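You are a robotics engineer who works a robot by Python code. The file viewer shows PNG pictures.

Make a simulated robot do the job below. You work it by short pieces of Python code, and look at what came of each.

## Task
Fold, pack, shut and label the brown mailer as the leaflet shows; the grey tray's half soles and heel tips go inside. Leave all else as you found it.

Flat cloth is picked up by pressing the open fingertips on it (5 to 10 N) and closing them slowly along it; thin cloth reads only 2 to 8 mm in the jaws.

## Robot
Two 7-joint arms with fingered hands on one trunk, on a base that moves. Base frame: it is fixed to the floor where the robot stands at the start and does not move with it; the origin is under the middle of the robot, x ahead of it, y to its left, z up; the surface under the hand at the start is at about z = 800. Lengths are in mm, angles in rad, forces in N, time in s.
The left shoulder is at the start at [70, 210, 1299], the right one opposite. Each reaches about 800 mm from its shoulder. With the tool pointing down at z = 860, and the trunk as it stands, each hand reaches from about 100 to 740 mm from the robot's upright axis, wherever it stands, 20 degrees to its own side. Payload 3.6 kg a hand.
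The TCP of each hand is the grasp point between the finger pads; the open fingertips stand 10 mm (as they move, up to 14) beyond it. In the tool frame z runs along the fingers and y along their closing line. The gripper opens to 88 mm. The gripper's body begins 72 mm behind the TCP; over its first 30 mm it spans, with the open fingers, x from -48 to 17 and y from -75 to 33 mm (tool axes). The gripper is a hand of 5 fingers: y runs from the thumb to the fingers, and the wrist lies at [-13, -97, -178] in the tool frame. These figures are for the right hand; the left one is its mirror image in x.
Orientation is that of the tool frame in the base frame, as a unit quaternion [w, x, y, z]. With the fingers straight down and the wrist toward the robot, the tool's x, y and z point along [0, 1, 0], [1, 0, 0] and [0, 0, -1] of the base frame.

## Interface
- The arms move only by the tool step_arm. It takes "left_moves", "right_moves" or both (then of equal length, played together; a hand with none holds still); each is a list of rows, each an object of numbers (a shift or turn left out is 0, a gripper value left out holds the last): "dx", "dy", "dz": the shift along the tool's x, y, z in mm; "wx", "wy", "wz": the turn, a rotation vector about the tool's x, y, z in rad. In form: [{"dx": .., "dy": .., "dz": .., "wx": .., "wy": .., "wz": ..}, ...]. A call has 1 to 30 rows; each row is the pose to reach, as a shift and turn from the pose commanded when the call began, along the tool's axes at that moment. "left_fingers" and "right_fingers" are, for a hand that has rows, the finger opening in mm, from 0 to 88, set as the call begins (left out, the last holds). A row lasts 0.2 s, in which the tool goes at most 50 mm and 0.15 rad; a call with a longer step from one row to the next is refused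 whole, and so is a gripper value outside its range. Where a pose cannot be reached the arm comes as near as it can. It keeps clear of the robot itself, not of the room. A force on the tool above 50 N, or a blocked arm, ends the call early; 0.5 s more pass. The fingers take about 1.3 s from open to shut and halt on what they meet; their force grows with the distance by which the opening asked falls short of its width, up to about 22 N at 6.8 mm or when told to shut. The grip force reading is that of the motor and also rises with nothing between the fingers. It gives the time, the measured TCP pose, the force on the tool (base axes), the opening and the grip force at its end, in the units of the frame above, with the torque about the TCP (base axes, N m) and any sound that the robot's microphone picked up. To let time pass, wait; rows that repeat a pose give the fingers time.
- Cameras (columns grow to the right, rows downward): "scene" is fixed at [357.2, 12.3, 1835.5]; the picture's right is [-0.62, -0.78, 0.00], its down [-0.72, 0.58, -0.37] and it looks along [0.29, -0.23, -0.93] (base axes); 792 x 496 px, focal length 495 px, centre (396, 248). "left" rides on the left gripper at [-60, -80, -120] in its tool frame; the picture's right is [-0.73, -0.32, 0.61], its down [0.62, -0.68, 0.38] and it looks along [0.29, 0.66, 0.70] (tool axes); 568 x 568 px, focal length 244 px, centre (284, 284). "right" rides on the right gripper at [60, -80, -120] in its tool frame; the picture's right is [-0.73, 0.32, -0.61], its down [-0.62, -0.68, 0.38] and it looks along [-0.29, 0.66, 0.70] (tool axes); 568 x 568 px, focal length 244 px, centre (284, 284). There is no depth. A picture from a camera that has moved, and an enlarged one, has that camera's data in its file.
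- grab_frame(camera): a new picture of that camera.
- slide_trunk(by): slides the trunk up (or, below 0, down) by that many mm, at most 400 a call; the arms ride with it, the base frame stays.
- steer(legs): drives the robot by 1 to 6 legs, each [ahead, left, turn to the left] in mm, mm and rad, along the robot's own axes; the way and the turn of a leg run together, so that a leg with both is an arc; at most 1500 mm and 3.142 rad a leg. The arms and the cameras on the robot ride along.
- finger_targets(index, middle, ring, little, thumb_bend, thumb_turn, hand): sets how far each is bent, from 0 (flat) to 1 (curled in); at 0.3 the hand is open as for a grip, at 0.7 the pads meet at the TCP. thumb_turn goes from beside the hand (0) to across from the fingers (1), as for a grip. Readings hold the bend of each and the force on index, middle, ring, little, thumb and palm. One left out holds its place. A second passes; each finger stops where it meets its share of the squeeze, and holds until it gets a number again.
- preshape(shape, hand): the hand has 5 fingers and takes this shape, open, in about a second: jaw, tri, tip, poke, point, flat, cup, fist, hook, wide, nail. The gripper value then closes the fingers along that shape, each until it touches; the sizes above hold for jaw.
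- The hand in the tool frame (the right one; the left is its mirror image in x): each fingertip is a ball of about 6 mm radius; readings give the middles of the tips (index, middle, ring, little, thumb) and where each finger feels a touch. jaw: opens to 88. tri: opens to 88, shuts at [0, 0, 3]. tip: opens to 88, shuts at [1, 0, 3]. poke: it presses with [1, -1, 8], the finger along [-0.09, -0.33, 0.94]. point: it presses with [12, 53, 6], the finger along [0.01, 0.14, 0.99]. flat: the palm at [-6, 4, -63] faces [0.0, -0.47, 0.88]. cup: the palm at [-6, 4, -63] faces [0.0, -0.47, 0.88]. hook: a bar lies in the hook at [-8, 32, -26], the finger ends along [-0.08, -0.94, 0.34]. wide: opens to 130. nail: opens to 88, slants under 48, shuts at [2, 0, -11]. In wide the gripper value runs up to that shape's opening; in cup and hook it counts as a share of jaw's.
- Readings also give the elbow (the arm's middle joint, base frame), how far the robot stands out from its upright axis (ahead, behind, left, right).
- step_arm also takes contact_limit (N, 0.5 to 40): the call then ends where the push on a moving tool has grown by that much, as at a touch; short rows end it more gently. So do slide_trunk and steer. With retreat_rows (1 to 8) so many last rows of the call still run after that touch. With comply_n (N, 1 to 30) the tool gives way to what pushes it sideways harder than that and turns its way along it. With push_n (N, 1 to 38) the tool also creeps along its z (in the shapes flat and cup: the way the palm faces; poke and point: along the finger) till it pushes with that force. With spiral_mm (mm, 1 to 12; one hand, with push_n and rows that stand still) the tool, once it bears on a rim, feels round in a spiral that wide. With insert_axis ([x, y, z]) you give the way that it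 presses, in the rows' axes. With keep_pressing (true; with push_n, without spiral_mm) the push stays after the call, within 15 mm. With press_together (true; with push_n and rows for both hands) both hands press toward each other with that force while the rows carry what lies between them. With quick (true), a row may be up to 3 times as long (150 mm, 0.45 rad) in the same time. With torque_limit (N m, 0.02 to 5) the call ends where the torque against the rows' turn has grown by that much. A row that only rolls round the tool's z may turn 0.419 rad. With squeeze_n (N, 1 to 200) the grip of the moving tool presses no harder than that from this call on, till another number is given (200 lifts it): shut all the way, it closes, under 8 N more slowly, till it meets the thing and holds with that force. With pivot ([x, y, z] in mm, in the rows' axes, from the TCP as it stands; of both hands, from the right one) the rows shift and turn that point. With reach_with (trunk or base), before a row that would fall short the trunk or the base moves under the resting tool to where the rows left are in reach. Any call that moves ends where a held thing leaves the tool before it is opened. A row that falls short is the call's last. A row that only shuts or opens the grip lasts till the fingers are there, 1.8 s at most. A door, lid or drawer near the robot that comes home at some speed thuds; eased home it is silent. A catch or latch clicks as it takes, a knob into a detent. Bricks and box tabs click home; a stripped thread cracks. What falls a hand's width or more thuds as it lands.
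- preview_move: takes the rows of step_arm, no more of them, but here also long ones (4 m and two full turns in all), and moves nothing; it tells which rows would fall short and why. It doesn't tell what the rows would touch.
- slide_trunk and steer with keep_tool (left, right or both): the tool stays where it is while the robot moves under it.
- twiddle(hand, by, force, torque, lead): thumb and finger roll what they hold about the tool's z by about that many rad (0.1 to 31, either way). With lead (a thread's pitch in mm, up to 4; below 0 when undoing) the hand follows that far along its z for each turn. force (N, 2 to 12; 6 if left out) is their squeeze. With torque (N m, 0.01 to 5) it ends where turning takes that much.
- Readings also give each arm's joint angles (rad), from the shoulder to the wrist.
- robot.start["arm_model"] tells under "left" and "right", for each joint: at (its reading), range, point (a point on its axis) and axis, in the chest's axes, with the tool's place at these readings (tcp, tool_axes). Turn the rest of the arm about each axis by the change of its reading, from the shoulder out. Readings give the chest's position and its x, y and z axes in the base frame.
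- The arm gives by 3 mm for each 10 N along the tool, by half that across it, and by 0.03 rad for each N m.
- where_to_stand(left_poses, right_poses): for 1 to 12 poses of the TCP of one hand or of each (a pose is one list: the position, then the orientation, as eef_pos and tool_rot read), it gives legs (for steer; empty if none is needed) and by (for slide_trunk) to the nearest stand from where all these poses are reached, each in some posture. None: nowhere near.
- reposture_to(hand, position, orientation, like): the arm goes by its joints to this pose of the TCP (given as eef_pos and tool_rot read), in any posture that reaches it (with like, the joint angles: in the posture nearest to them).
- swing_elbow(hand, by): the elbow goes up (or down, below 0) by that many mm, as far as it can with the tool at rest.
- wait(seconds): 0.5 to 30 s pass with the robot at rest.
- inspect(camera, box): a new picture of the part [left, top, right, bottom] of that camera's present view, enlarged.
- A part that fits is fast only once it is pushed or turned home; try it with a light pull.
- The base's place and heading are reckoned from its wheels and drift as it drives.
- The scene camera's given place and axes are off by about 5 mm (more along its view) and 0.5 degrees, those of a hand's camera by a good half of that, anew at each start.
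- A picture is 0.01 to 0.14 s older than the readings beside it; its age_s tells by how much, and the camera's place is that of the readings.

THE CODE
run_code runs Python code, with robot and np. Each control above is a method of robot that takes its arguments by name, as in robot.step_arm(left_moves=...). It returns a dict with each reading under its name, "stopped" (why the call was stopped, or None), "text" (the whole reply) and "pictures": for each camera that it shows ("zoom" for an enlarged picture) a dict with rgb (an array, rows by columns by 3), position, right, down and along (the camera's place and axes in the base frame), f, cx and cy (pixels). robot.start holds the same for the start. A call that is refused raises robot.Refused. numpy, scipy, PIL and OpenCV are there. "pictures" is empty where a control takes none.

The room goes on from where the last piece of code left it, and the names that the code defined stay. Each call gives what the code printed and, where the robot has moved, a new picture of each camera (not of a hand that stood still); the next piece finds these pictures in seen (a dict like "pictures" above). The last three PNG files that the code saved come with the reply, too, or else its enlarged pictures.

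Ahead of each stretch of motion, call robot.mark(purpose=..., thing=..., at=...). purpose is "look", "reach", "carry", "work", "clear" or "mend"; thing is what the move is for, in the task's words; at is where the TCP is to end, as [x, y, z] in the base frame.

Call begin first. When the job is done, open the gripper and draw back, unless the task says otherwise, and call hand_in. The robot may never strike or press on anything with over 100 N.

Request:
begin()

```text
The code runs in /workdir/runs/start0.
t: 0.0
left_eef_pos: [417.8, 180.4, 921.9]
left_tool_rot: [-0.002, 0.707, 0.707, -0.001]
left_ft_force: [0.5, -0.7, -0.5]
left_ft_torque: [-0.03, -0.02, 0.0]
left_width: 87.7
left_finger_force: 0.2
left_shape: jaw
left_bend: [0.3, 0.3, 0.3, 0.3, 0.3, 0.97]
left_finger forces: [0.0, 0.1, 0.1, 0.1, 0.0, 0.0]
left_fingertips: [[-5.0, 48.4, 1.6], [8.4, 50.0, 3.3], [23.3, 50.5, -0.1], [36.4, 48.2, -15.6], [-0.5, -50.9, 1.6]]
left_joint angles: [-0.136, 0.236, -0.195, 2.215, 0.026, -1.407, 0.298]
left_elbow: [59.0, 276.5, 997.5]
right_eef_pos: [492.5, -284.5, 968.9]
right_tool_rot: [-0.001, 0.706, 0.708, -0.001]
right_ft_force: [0.3, 0.5, -0.2]
right_ft_torque: [0.0, -0.02, -0.02]
right_width: 87.5
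right_finger_force: 0.1
right_shape: jaw
right_bend: [0.3, 0.3, 0.3, 0.3, 0.3, 0.97]
right_finger forces: [0.0, 0.0, 0.1, 0.0, 0.1, 0.0]
right_fingertips: [[4.3, 49.2, 2.9], [-9.6, 50.6, 2.2], [-23.1, 50.3, -0.6], [-36.3, 47.9, -16.0], [0.5, -49.8, 0.8]]
right_joint angles: [0.129, 0.613, -0.129, 2.021, 0.456, -1.379, 0.36]
right_elbow: [132.8, -386.1, 1052.4]
trunk travel left (down, up): [-835.0, 105.0]
robot x, y, heading: [-2.4, -3.8, -0.001]
stands out: [556.0, 267.0, 336.0, 457.0]
chest position: [2.5, -1.5, 1299.3]
chest axes: [[1.0, 0.0, -0.0016], [0.0, 1.0, 0.0005], [0.0016, -0.0005, 1.0]]
at 0 s; pictures: scene, right, left
```

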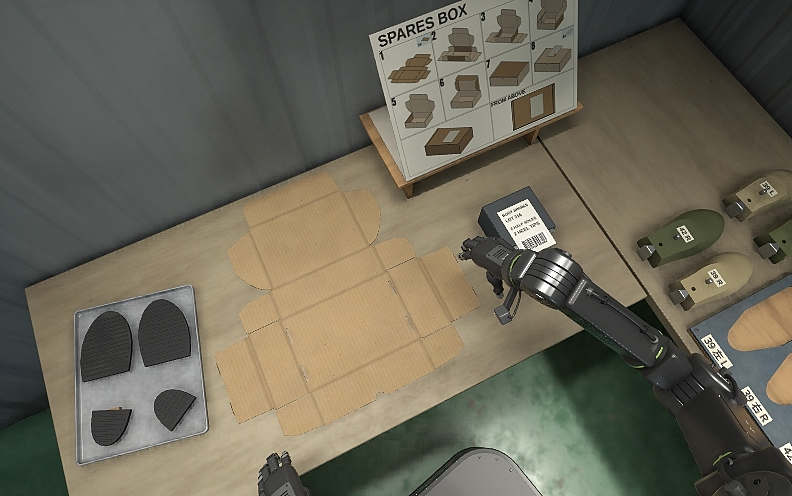

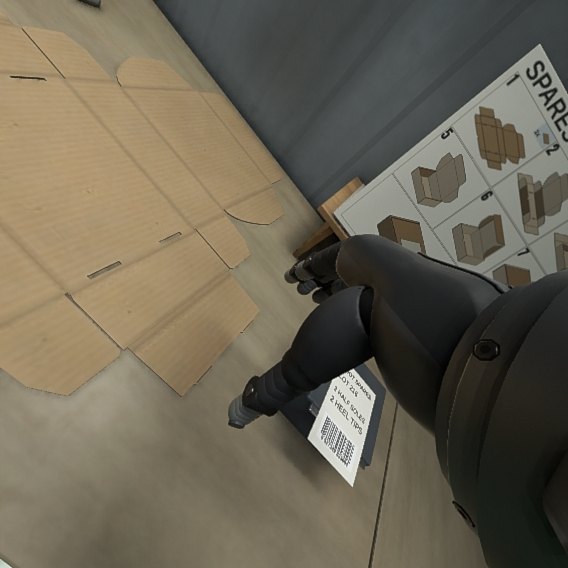

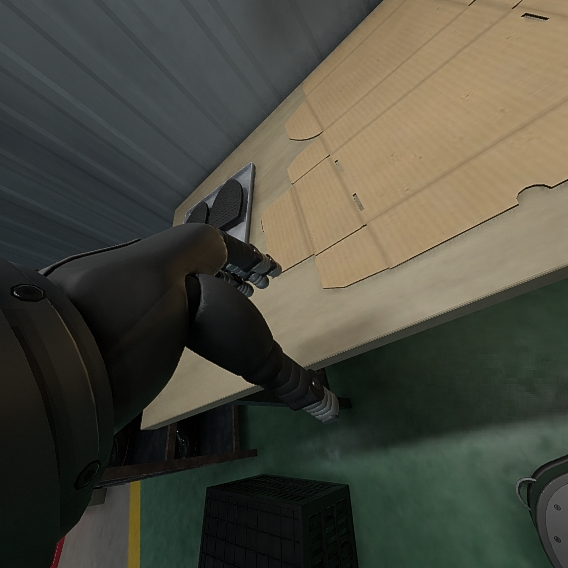

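```python
import numpy as np, cv2
from PIL import Image
print(robot.start.keys())
print({k:(v if k!='rgb' else v.shape) for k,v in robot.start['pictures']['scene'].items()})
def z(cam, box, name):
    r = robot.inspect(camera=cam, box=box)
    p = r['pictures']['zoom']
    Image.fromarray(p['rgb']).save(name)
    print(name, p['rgb'].shape, {k:v for k,v in p.items() if k!='rgb'})
    return p
a=z('scene',[365,0,590,190],'leaf.png')
b=z('scene',[375,20,490,110],'leaf1.png')
c=z('scene',[470,0,585,90],'leaf2.png')
print(robot.start['arm_model'])
```

```text
dict_keys(['stopped', 'text', 't', 'left_eef_pos', 'left_tool_rot', 'left_ft_force', 'left_ft_torque', 'left_width', 'left_finger_force', 'left_shape', 'left_bend', 'left_finger forces', 'left_fingertips', 'left_joint angles', 'left_elbow', 'right_eef_pos', 'right_tool_rot', 'right_ft_force', 'right_ft_torque', 'right_width', 'right_finger_force', 'right_shape', 'right_bend', 'right_finger forces', 'right_fingertips', 'right_joint angles', 'right_elbow', 'trunk travel left (down, up)', 'robot x, y, heading', 'stands out', 'chest position', 'chest axes', 'pictures', 'arm_model'])
{'position': array([ 357.2,   12.3, 1835.5]), 'right': array([-0.6244, -0.7811,  0.    ]), 'down': array([-0.7245,  0.5792, -0.3737]), 'along': array([ 0.2919, -0.2333, -0.9276]), 'f': 495.4, 'cx': 396.0, 'cy': 248.0, 'age_s': 0.042, 'rgb': (496, 792, 3)}
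leaf.png (496, 792, 3) {'position': array([ 357.2,   12.3, 1835.5]), 'right': array([-0.6244, -0.7811,  0.    ]), 'down': array([-0.7245,  0.5792, -0.3737]), 'along': array([ 0.2919, -0.2333, -0.9276]), 'f': 1293.3, 'cx': 183.2, 'cy': 647.4, 'age_s': 0.042}
leaf1.png (496, 792, 3) {'position': array([ 357.2,   12.3, 1835.5]), 'right': array([-0.6244, -0.7811,  0.    ]), 'down': array([-0.7245,  0.5792, -0.3737]), 'along': array([ 0.2919, -0.2333, -0.9276]), 'f': 2730.4, 'cx': 194.8, 'cy': 1256.5, 'age_s': 0.042}
leaf2.png (496, 792, 3) {'position': array([ 357.2,   12.3, 1835.5]), 'right': array([-0.6244, -0.7811,  0.    ]), 'down': array([-0.7245,  0.5792, -0.3737]), 'along': array([ 0.2919, -0.2333, -0.9276]), 'f': 2730.4, 'cx': -328.7, 'cy': 1366.8, 'age_s': 0.042}
{'left': {'at': [-0.13561, 0.2351, -0.19548, 2.21482, 0.02566, -1.40604, 0.29932], 'range': [[-1.15192, 2.96706], [-0.40143, 2.56563], [-2.56563, 2.56563], [0.03491, 2.51327], [-2.86234, 2.86234], [-1.41372, 1.41372], [-3.00197, 3.00197]], 'point': [[67.9, 143.0, 0.2], [67.9, 210.9, 0.1], [56.0, 232.3, -88.6], [56.2, 276.8, -300.7], [149.3, 251.8, -285.3], [317.8, 194.2, -198.5], [351.0, 194.2, -242.4]], 'axis': [[0.0, -1.0, 0.0005], [0.991, -0.0001, -0.1336], [0.1299, -0.2325, 0.9639], [-0.2229, -0.9541, -0.2001], [-0.8506, 0.2907, -0.4382], [-0.2351, -0.9556, -0.1775], [-0.6035, 0.0004, 0.7973]], 'slides': [False, False, False, False, False, False, False], 'tcp': [415.0, 181.5, -376.2], 'tool_axes': [[0.0, 1.0, -0.0005], [1.0, 0.0, 0.0022], [0.0022, -0.0005, -1.0]]}, 'right': {'at': [0.12915, 0.61209, -0.12968, 2.02057, 0.45483, -1.37933, 0.35936], 'range': [[-1.15192, 2.96706], [-0.40143, 2.56563], [-2.56563, 2.56563], [0.03491, 2.51327], [-2.86234, 2.86234], [-1.41372, 1.41372], [-3.00197, 3.00197]], 'point':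 [[67.9, -141.7, 0.3], [67.9, -209.6, 0.4], [77.7, -262.5, -74.3], [129.6, -382.9, -246.9], [223.9, -364.5, -229.9], [391.8, -296.1, -150.1], [425.0, -296.1, -194.0]], 'axis': [[0.0, -1.0, 0.0005], [-0.9915, -0.0001, -0.1304], [0.1067, -0.575, -0.8112], [0.0539, -0.8113, 0.5822], [0.8476, 0.3454, 0.4028], [0.2804, -0.936, 0.2126], [0.6036, -0.0004, -0.7973]], 'slides': [False, False, False, False, False, False, False], 'tcp': [489.1, -283.6, -327.7], 'tool_axes': [[0.0, 1.0, -0.0004], [1.0, 0.0, 0.0022], [0.0022, -0.0004, -1.0]]}}
at 0 s; pictures: leaf.png, leaf1.png, leaf2.png
```

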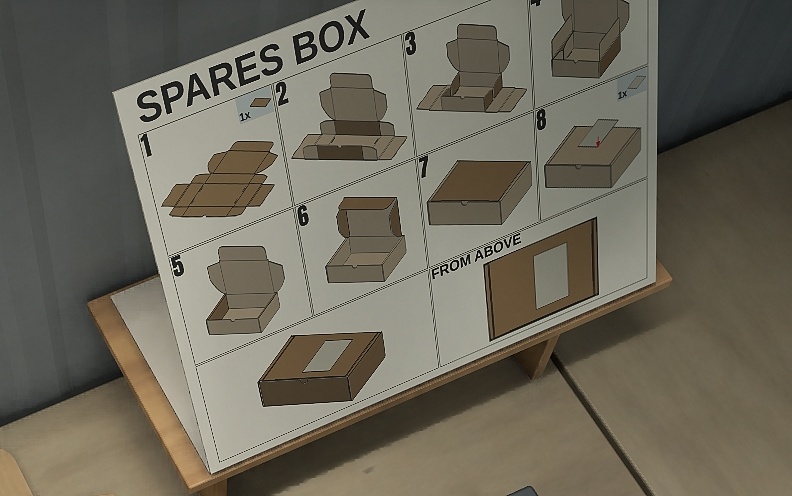

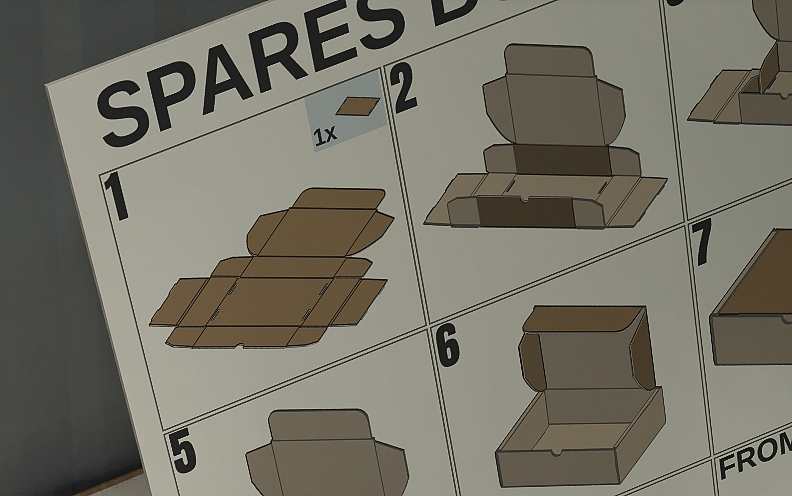

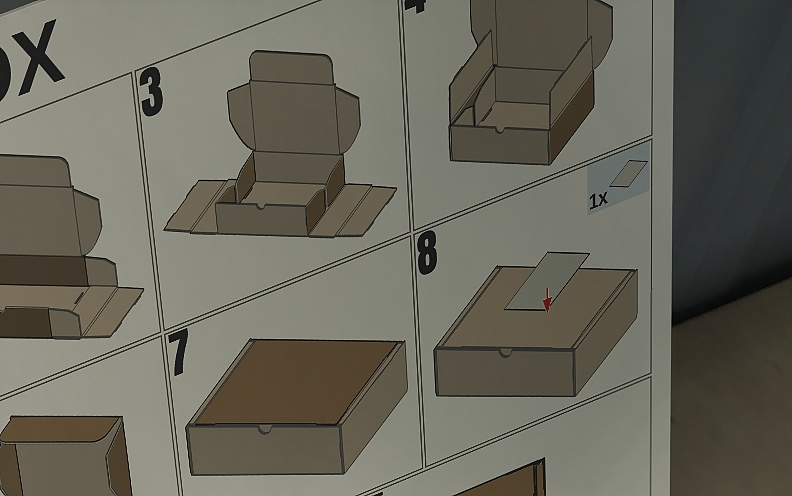

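```python
a=z('scene',[385,85,485,165],'leaf3.png')
b=z('scene',[480,70,590,145],'leaf4.png')
c=z('scene',[470,180,570,260],'label.png')
```

```text
leaf3.png (496, 792, 3) {'position': array([ 357.2,   12.3, 1835.5]), 'right': array([-0.6244, -0.7811,  0.    ]), 'down': array([-0.7245,  0.5792, -0.3737]), 'along': array([ 0.2919, -0.2333, -0.9276]), 'f': 3071.7, 'cx': 154.2, 'cy': 1010.6, 'age_s': 0.042}
leaf4.png (496, 792, 3) {'position': array([ 357.2,   12.3, 1835.5]), 'right': array([-0.6244, -0.7811,  0.    ]), 'down': array([-0.7245,  0.5792, -0.3737]), 'along': array([ 0.2919, -0.2333, -0.9276]), 'f': 3276.5, 'cx': -523.3, 'cy': 1177.2, 'age_s': 0.042}
label.png (496, 792, 3) {'position': array([ 357.2,   12.3, 1835.5]), 'right': array([-0.6244, -0.7811,  0.    ]), 'down': array([-0.7245,  0.5792, -0.3737]), 'along': array([ 0.2919, -0.2333, -0.9276]), 'f': 3071.7, 'cx': -372.8, 'cy': 421.6, 'age_s': 0.042}
at 0 s; pictures: leaf3.png, leaf4.png, label.png
```

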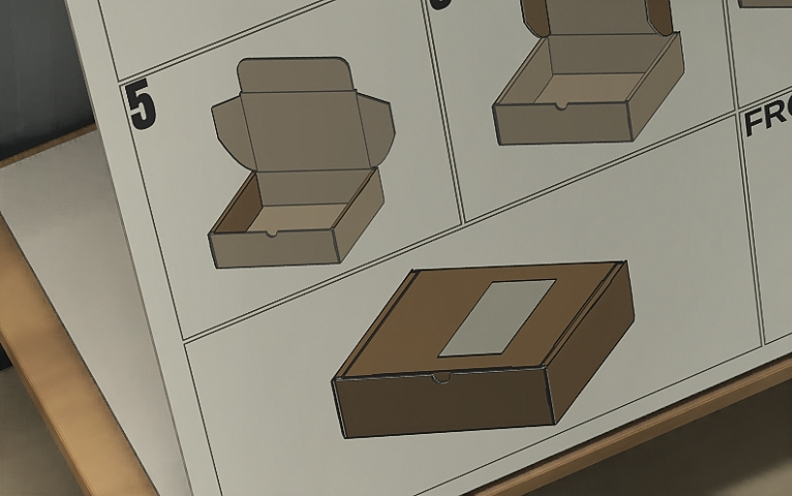

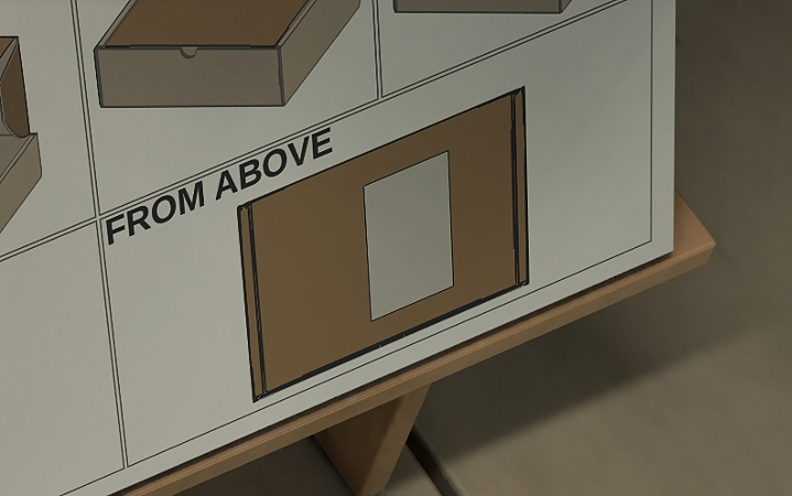

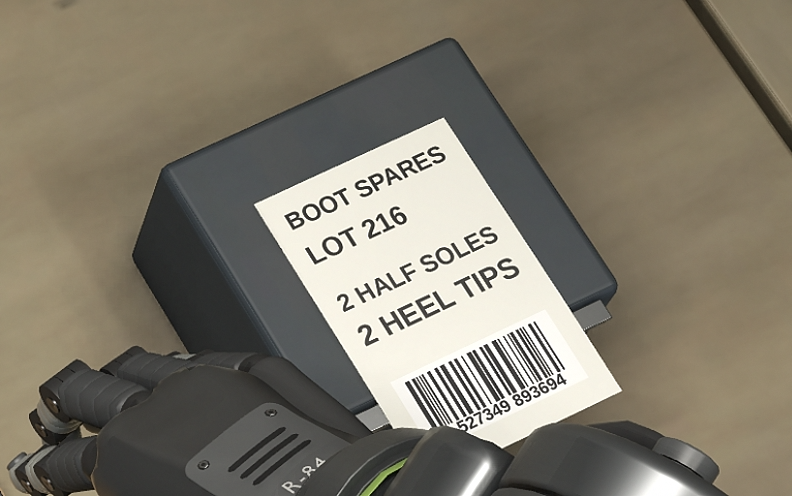

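```python
a=z('scene',[200,160,500,445],'blank.png')
b=z('scene',[60,275,225,470],'tray.png')
c=z('right',[290,350,400,500],'label2.png')
```

```text
blank.png (496, 792, 3) {'position': array([ 357.2,   12.3, 1835.5]), 'right': array([-0.6244, -0.7811,  0.    ]), 'down': array([-0.7245,  0.5792, -0.3737]), 'along': array([ 0.2919, -0.2333, -0.9276]), 'f': 862.2, 'cx': 476.1, 'cy': 153.2, 'age_s': 0.042}
tray.png (496, 792, 3) {'position': array([ 357.2,   12.3, 1835.5]), 'right': array([-0.6244, -0.7811,  0.    ]), 'down': array([-0.7245,  0.5792, -0.3737]), 'along': array([ 0.2919, -0.2333, -0.9276]), 'f': 1260.2, 'cx': 1007.3, 'cy': -68.7, 'age_s': 0.042}
label2.png (568, 568, 3) {'position': array([ 412.6, -225.7, 1089.6]), 'right': array([ 0.3235, -0.7263,  0.6065]), 'down': array([-0.6819, -0.6234, -0.3828]), 'along': array([ 0.6561, -0.2897, -0.697 ]), 'f': 925.6, 'cx': 53.0, 'cy': -249.9, 'age_s': 0.015}
at 0 s; pictures: blank.png, tray.png, label2.png
```

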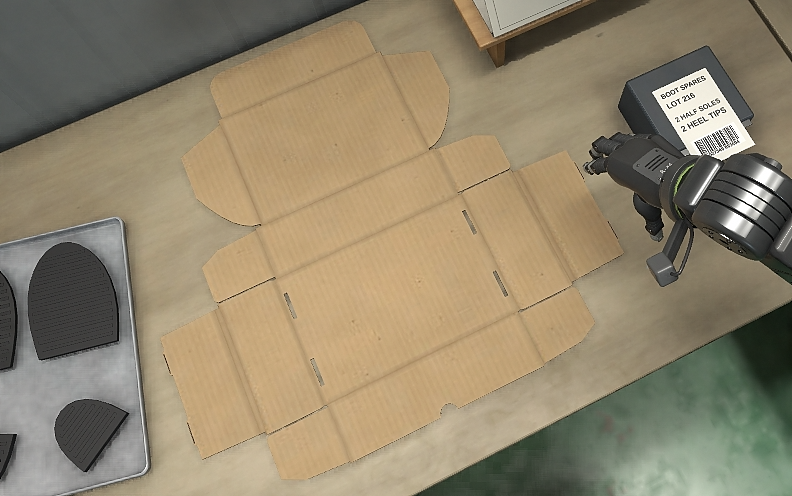

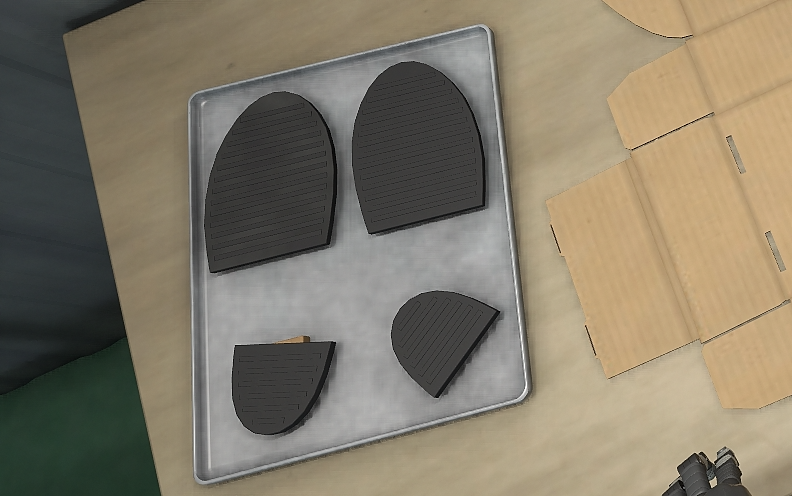

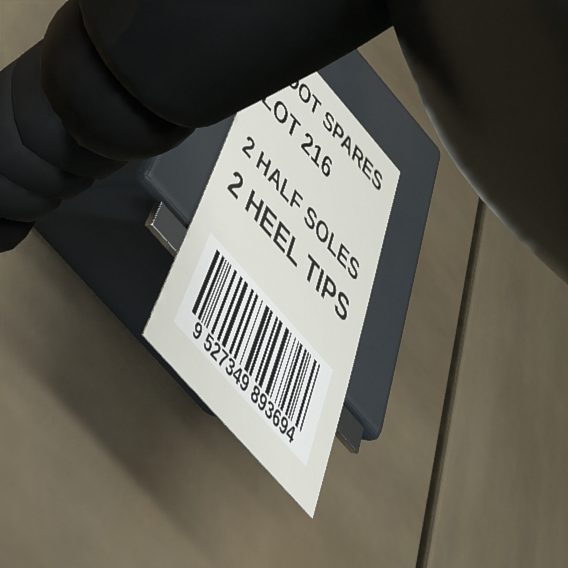

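```python
from scipy.spatial.transform import Rotation as Rot
def ray(p,u,v):
    d=p['along']+p['right']*(u-p['cx'])/p['f']+p['down']*(v-p['cy'])/p['f']
    return d/np.linalg.norm(d)
def unp(p,u,v,zz):
    d=ray(p,u,v); return p['position']+d*(zz-p['position'][2])/d[2]
def proj(p,P):
    P=np.asarray(P,float); d=P-p['position']
    w=d@p['along']
    return np.stack([p['cx']+p['f']*(d@p['right'])/w,p['cy']+p['f']*(d@p['down'])/w],-1)
def tri(obs):
    A=np.zeros((3,3));b=np.zeros(3)
    for p,u,v in obs:
        d=ray(p,u,v);M=np.eye(3)-np.outer(d,d);A+=M;b+=M@p['position']
    X=np.linalg.solve(A,b)
    return X,[np.linalg.norm(np.cross(X-p['position'],ray(p,u,v))) for p,u,v in obs]
def ortho(ps,x0,x1,y0,y1,zz,s,name=None,grid=50):
    # up = +x, right = -y
    H=int((x1-x0)*s);W=int((y1-y0)*s)
    X=x1-(np.arange(H)+.5)/s;Y=y1-(np.arange(W)+.5)/s
    P=np.stack([np.repeat(X[:,None],W,1),np.repeat(Y[None],H,0),np.full((H,W),zz)],-1)
    out=np.zeros((H,W,3),np.uint8)
    if isinstance(ps,dict): ps=[ps]
    for p in ps:
        uv=proj(p,P).astype(np.float32)-0.5
        im=cv2.remap(p['rgb'],uv[...,0],uv[...,1],cv2.INTER_CUBIC)
        h,w=p['rgb'].shape[:2]
        m=(uv[...,0]>1)&(uv[...,0]<w-2)&(uv[...,1]>1)&(uv[...,1]<h-2)&(((P-p['position'])@p['along'])>0)
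        out[m]=im[m]
    raw=out.copy()
    if grid:
        for x in range(int(np.ceil(x0/grid))*grid,int(x1),grid):
            r=int((x1-x)*s); cv2.line(out,(0,r),(12,r),(0,255,255),1); cv2.putText(out,str(x),(14,r+4),0,0.4,(0,255,255),1)
            for y in range(int(np.ceil(y0/grid))*grid,int(y1),grid):
                c=int((y1-y)*s); cv2.drawMarker(out,(c,r),(0,255,255),cv2.MARKER_CROSS,5,1)
        for y in range(int(np.ceil(y0/grid))*grid,int(y1),grid):
            c=int((y1-y)*s); cv2.putText(out,str(y),(c-12,12),0,0.4,(0,255,255),1)
    if name: Image.fromarray(out).save(name)
    return raw
def zoom(cam,box):
    return robot.inspect(camera=cam,box=box)['pictures']['zoom']
S0=robot.start['pictures']
tiles=[zoom('scene',[x,y,x+160,y+100]) for x in (200,340) for y in (160,250,345)]
ortho(S0['scene'],300,1100,-600,600,800,1.0,'o_all.png',100)
O=ortho([S0['scene']]+tiles,380,960,-300,280,802,2.0,'o_blank.png')
```

```text
at 0 s; pictures: o_all.png, o_blank.png
```

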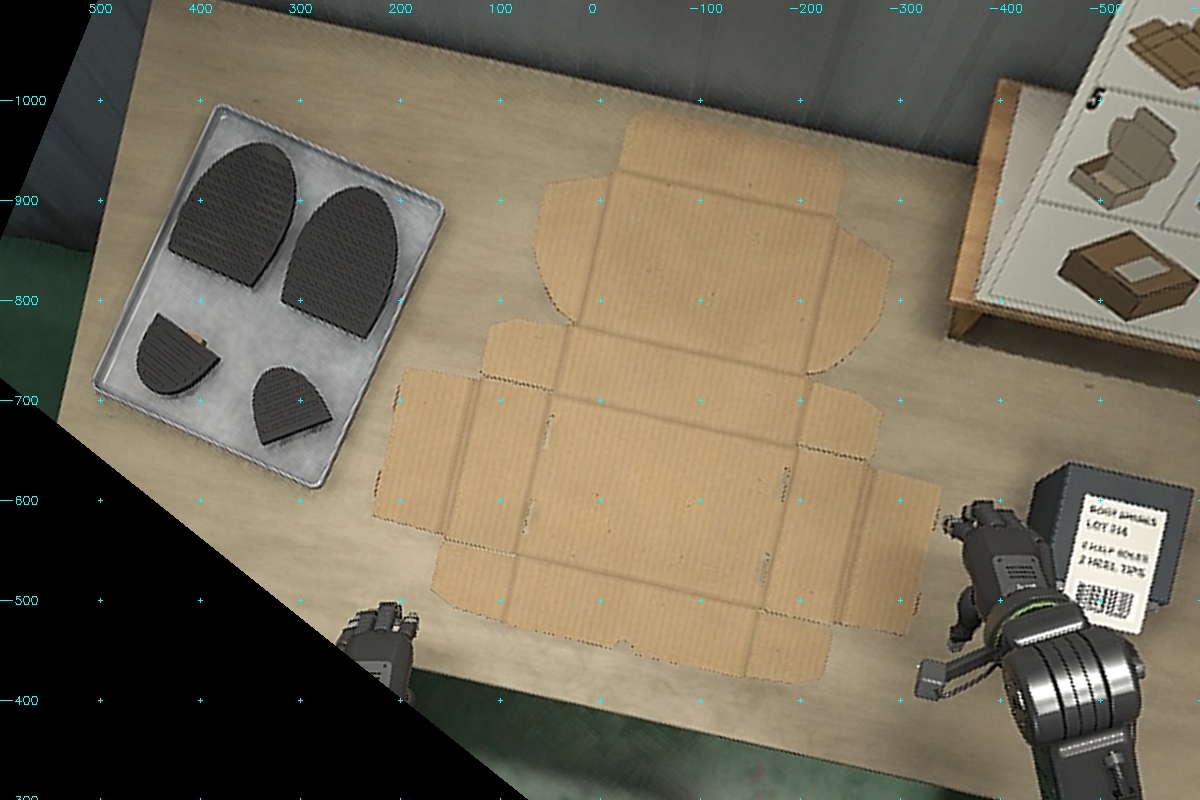

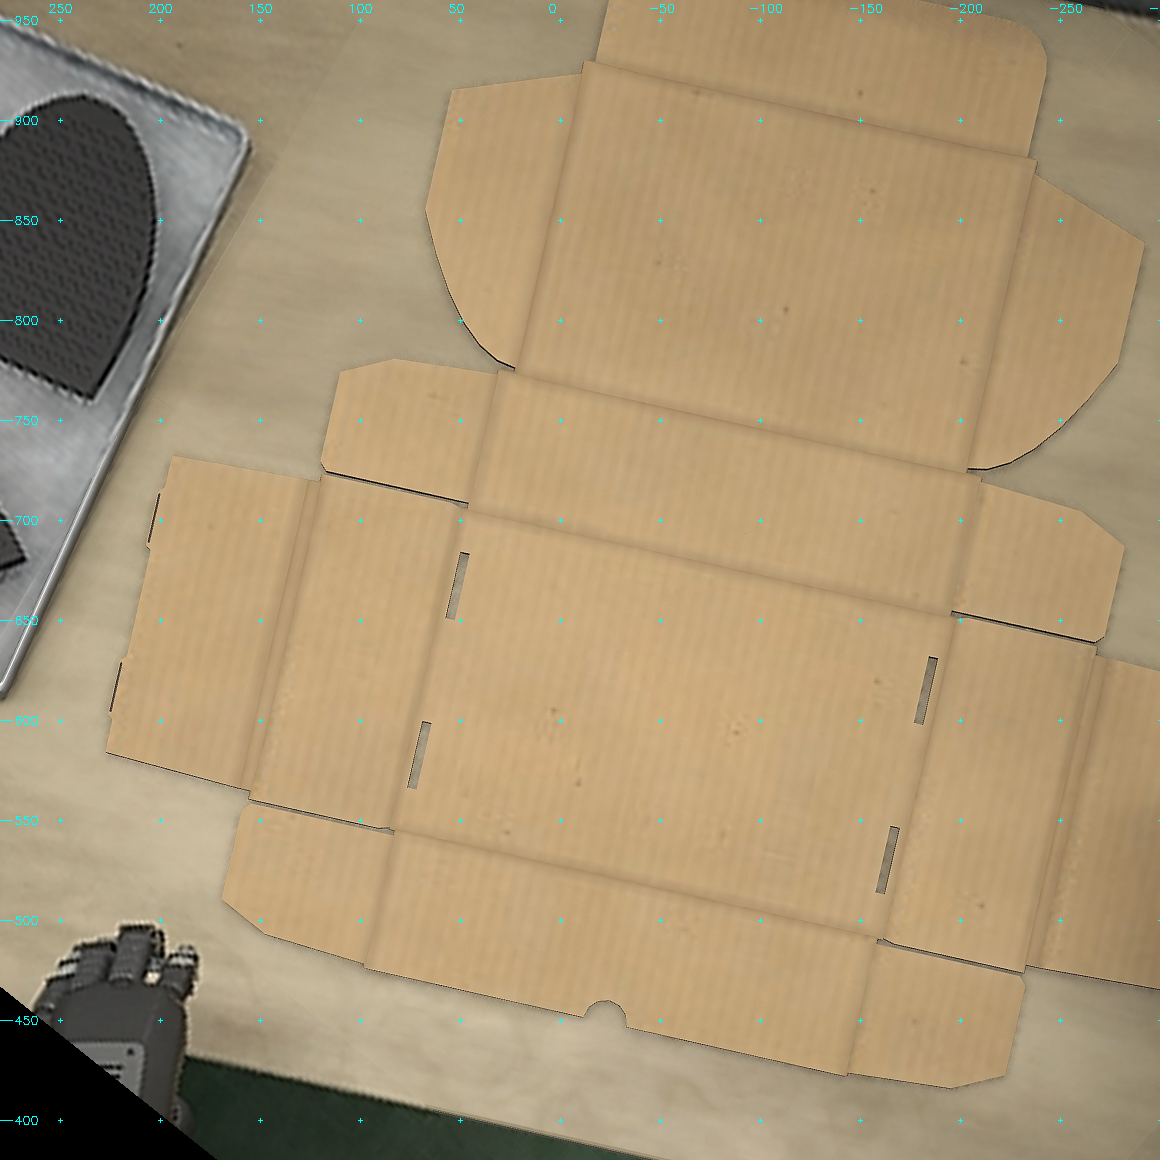

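```python
def orthoF(ps,c,ang,u0,u1,v0,v1,zz,s,name=None,grid=50):
    H=int((u1-u0)*s);W=int((v1-v0)*s)
    U=u1-(np.arange(H)+.5)/s;V=v1-(np.arange(W)+.5)/s
    U=np.repeat(U[:,None],W,1);V=np.repeat(V[None],H,0)
    ca,sa=np.cos(ang),np.sin(ang)
    P=np.stack([c[0]+ca*U-sa*V,c[1]+sa*U+ca*V,np.full((H,W),zz)],-1)
    out=np.zeros((H,W,3),np.uint8)
    if isinstance(ps,dict): ps=[ps]
    for p in ps:
        uv=proj(p,P).astype(np.float32)-0.5
        im=cv2.remap(p['rgb'],uv[...,0],uv[...,1],cv2.INTER_CUBIC)
        h,w=p['rgb'].shape[:2]
        m=(uv[...,0]>1)&(uv[...,0]<w-2)&(uv[...,1]>1)&(uv[...,1]<h-2)&(((P-p['position'])@p['along'])>0)
        out[m]=im[m]
    raw=out.copy()
    if grid:
        for x in range(int(np.ceil(u0/grid))*grid,int(u1),grid):
            r=int((u1-x)*s); cv2.putText(out,str(x),(2,r+4),0,0.4,(0,255,255),1)
            for y in range(int(np.ceil(v0/grid))*grid,int(v1),grid):
                cc=int((v1-y)*s); cv2.drawMarker(out,(cc,r),(0,255,255),cv2.MARKER_CROSS,5,1)
        for y in range(int(np.ceil(v0/grid))*grid,int(v1),grid):
            cc=int((v1-y)*s); cv2.putText(out,str(y),(cc-12,12),0,0.4,(0,255,255),1)
    if name: Image.fromarray(out).save(name)
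    return raw
C0=np.array([598.8,-56.3]);A0=np.radians(-12.47)
orthoF([S0['scene']]+tiles,C0,A0,-220,420,-320,320,802,2.0,'f_scene.png')
tr=[zoom('right',[x,y,x+160,y+160]) for x in (0,140) for y in (0,130,260)]
tl=[zoom('left',[x,y,x+160,y+160]) for x in (255,408) for y in (0,150)]
orthoF([S0['right']]+tr,C0,A0,-220,420,-320,320,802,2.0,'f_right.png')
orthoF([S0['left']]+tl,C0,A0,-220,420,-320,320,802,2.0,'f_left.png');
```

```text
at 0 s; pictures: f_scene.png, f_right.png, f_left.png
```

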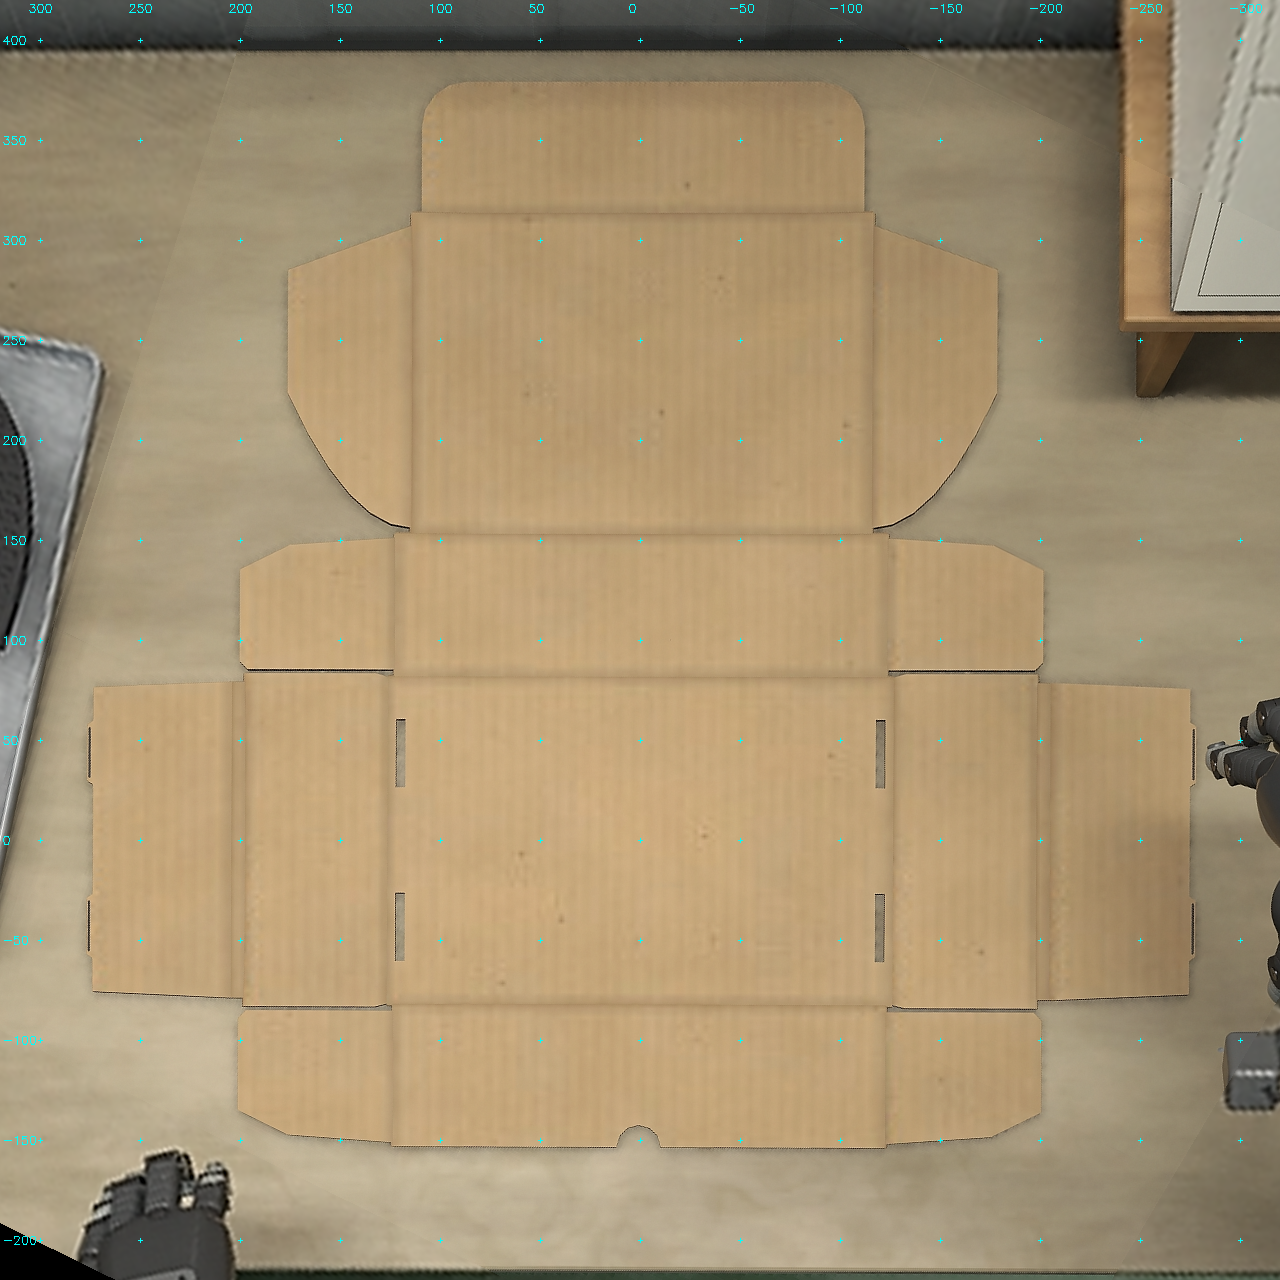

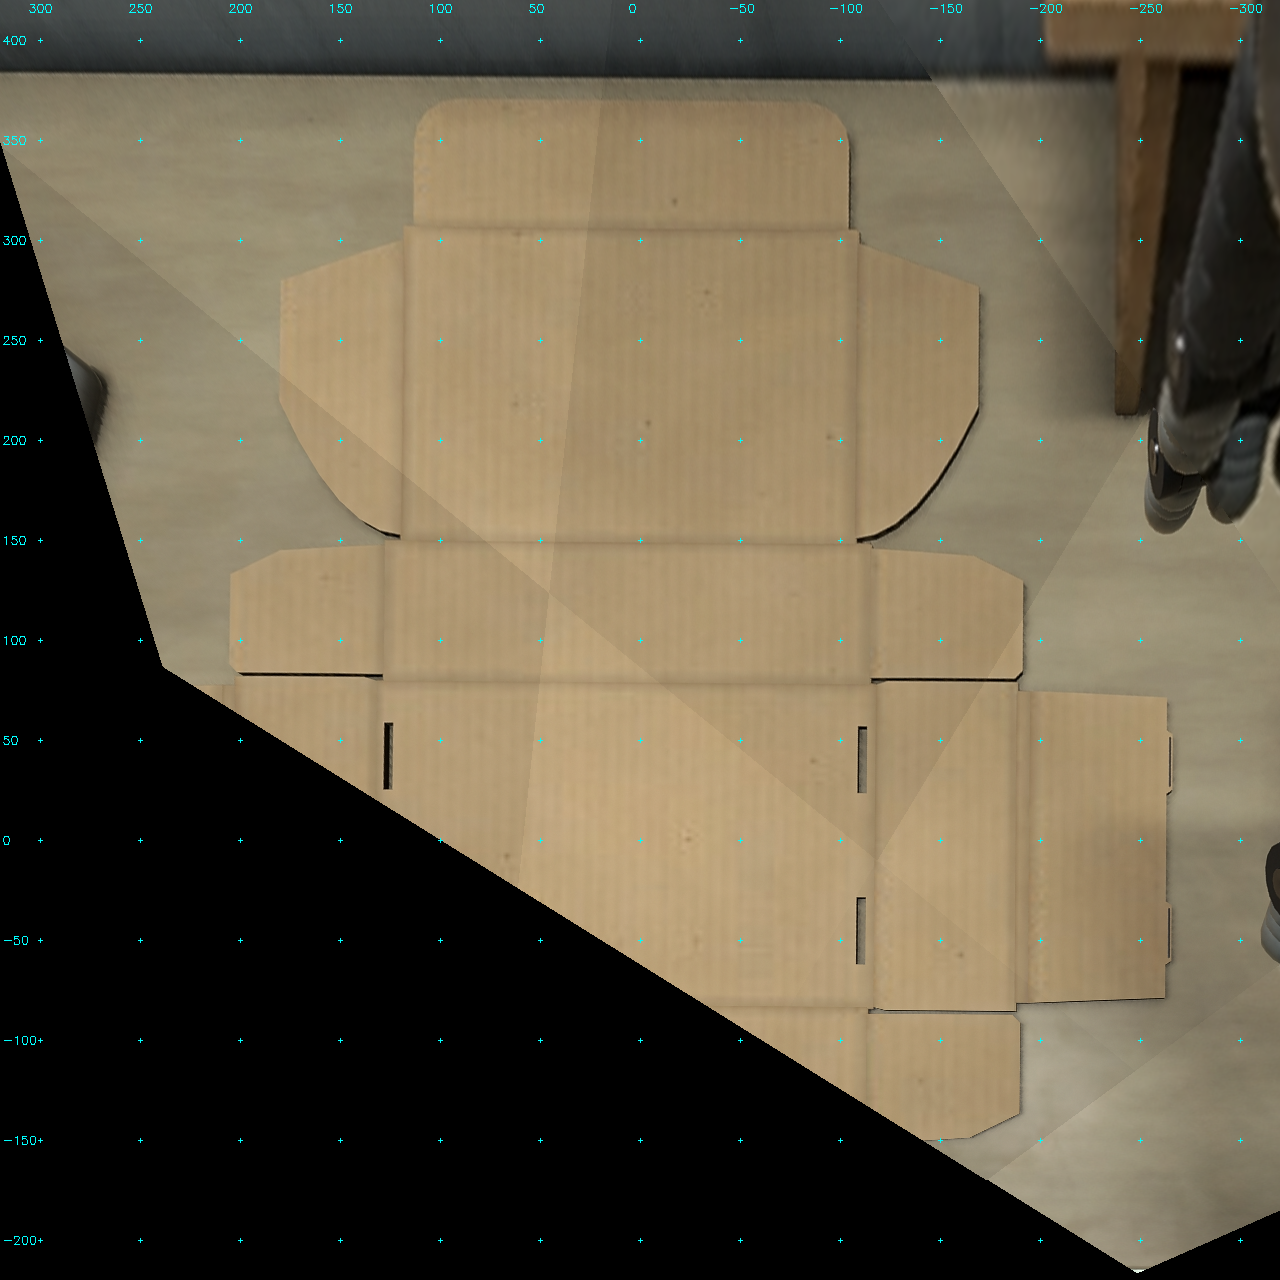

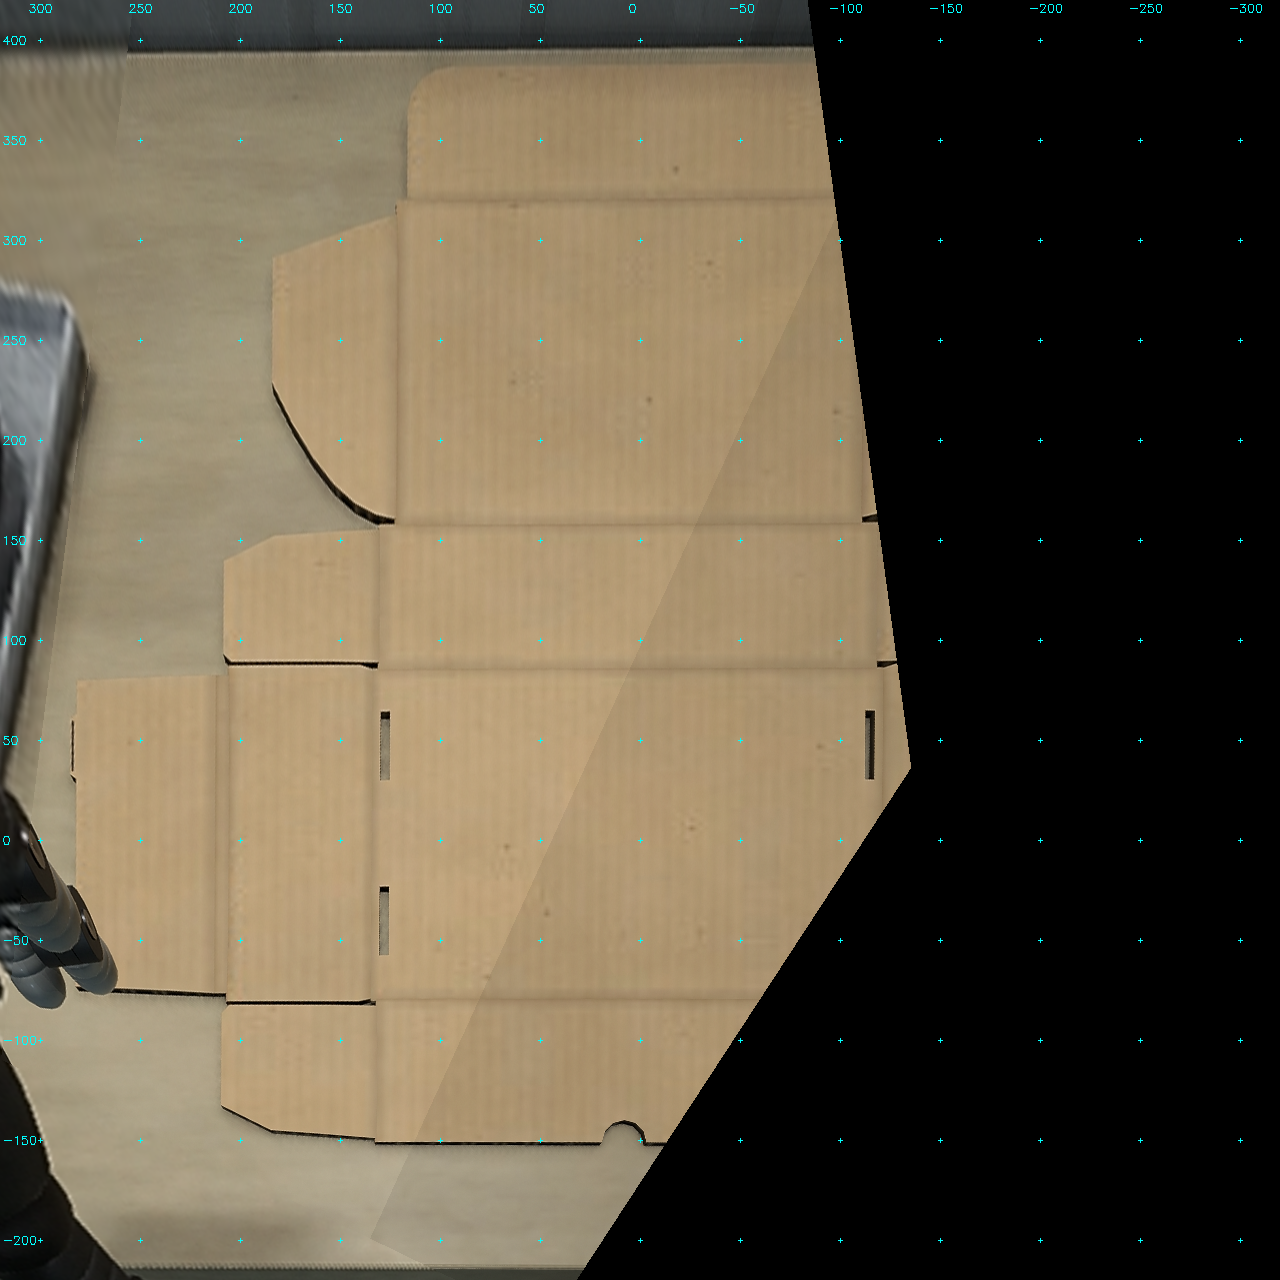

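```python
a=z('right',[210,360,290,440],'tip_r.png')
b=z('left',[215,220,305,310],'tip_l.png')
c=z('left',[290,230,390,310],'edge_l.png')
```

```text
tip_r.png (568, 568, 3) {'position': array([ 412.6, -225.7, 1089.6]), 'right': array([ 0.3235, -0.7263,  0.6065]), 'down': array([-0.6819, -0.6234, -0.3828]), 'along': array([ 0.6561, -0.2897, -0.697 ]), 'f': 1735.4, 'cx': 525.4, 'cy': -539.6, 'age_s': 0.015}
tip_l.png (568, 568, 3) {'position': array([ 337.5,  121.9, 1040.5]), 'right': array([-0.3236, -0.7261, -0.6066]), 'down': array([-0.6815,  0.6236, -0.383 ]), 'along': array([ 0.6565,  0.2895, -0.6967]), 'f': 1542.6, 'cx': 435.5, 'cy': 403.9, 'age_s': 0.043}
edge_l.png (568, 568, 3) {'position': array([ 337.5,  121.9, 1040.5]), 'right': array([-0.3236, -0.7261, -0.6066]), 'down': array([-0.6815,  0.6236, -0.383 ]), 'along': array([ 0.6565,  0.2895, -0.6967]), 'f': 1388.3, 'cx': -34.1, 'cy': 363.5, 'age_s': 0.043}
at 0 s; pictures: tip_r.png, tip_l.png, edge_l.png
```

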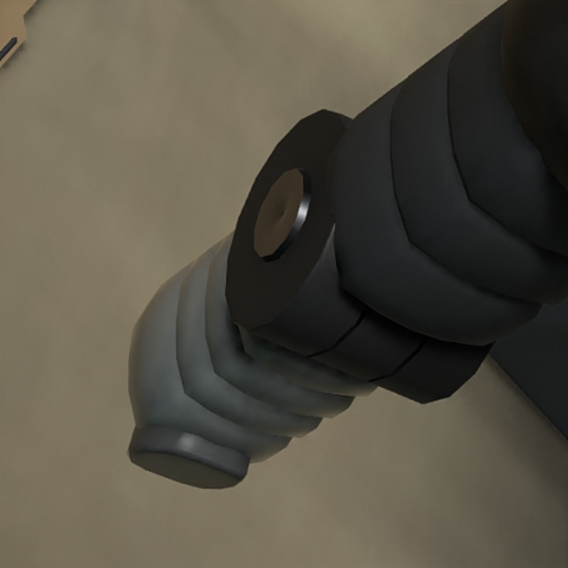

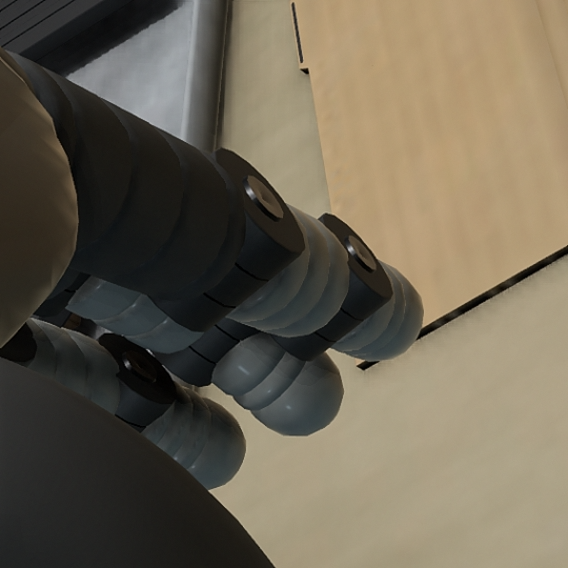

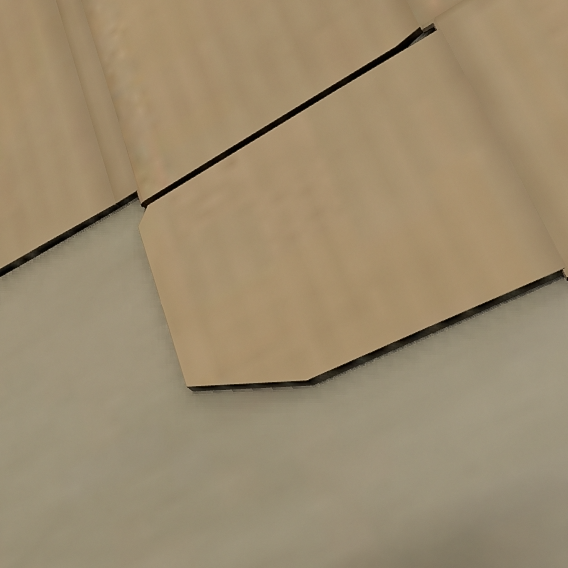

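```python
def q2R(q): return Rot.from_quat([q[1],q[2],q[3],q[0]]).as_matrix()
def R2q(R):
    q=Rot.from_matrix(R).as_quat(); return [float(q[3]),float(q[0]),float(q[1]),float(q[2])]
st=robot.start
def tips_w(st,h):
    R=q2R(st[h+'_tool_rot']); return np.array(st[h+'_eef_pos'])+np.array(st[h+'_fingertips'])@R.T
def overlay(p,pts,name,scale=1,r=None):
    im=p['rgb'].copy()
    if scale!=1: im=cv2.resize(im,None,fx=scale,fy=scale,interpolation=cv2.INTER_CUBIC)
    for P in pts:
        uv=proj(p,P)*scale
        rr=3 if r is None else int(r*p['f']*scale/((np.array(P)-p['position'])@p['along']))
        cv2.circle(im,(int(round(uv[0])),int(round(uv[1]))),rr,(255,0,0),1)
    Image.fromarray(im).save(name)
zr=zoom('scene',[445,225,541,305]); overlay(zr,tips_w(st,'right'),'hr.png',2,6)
zl=zoom('scene',[240,436,336,496]); overlay(zl,tips_w(st,'left'),'hl.png',2,6)
overlay(S0['right'],tips_w(st,'right'),'hrc.png',2,6)
```

```text
at 0 s; pictures: hr.png, hl.png, hrc.png
```

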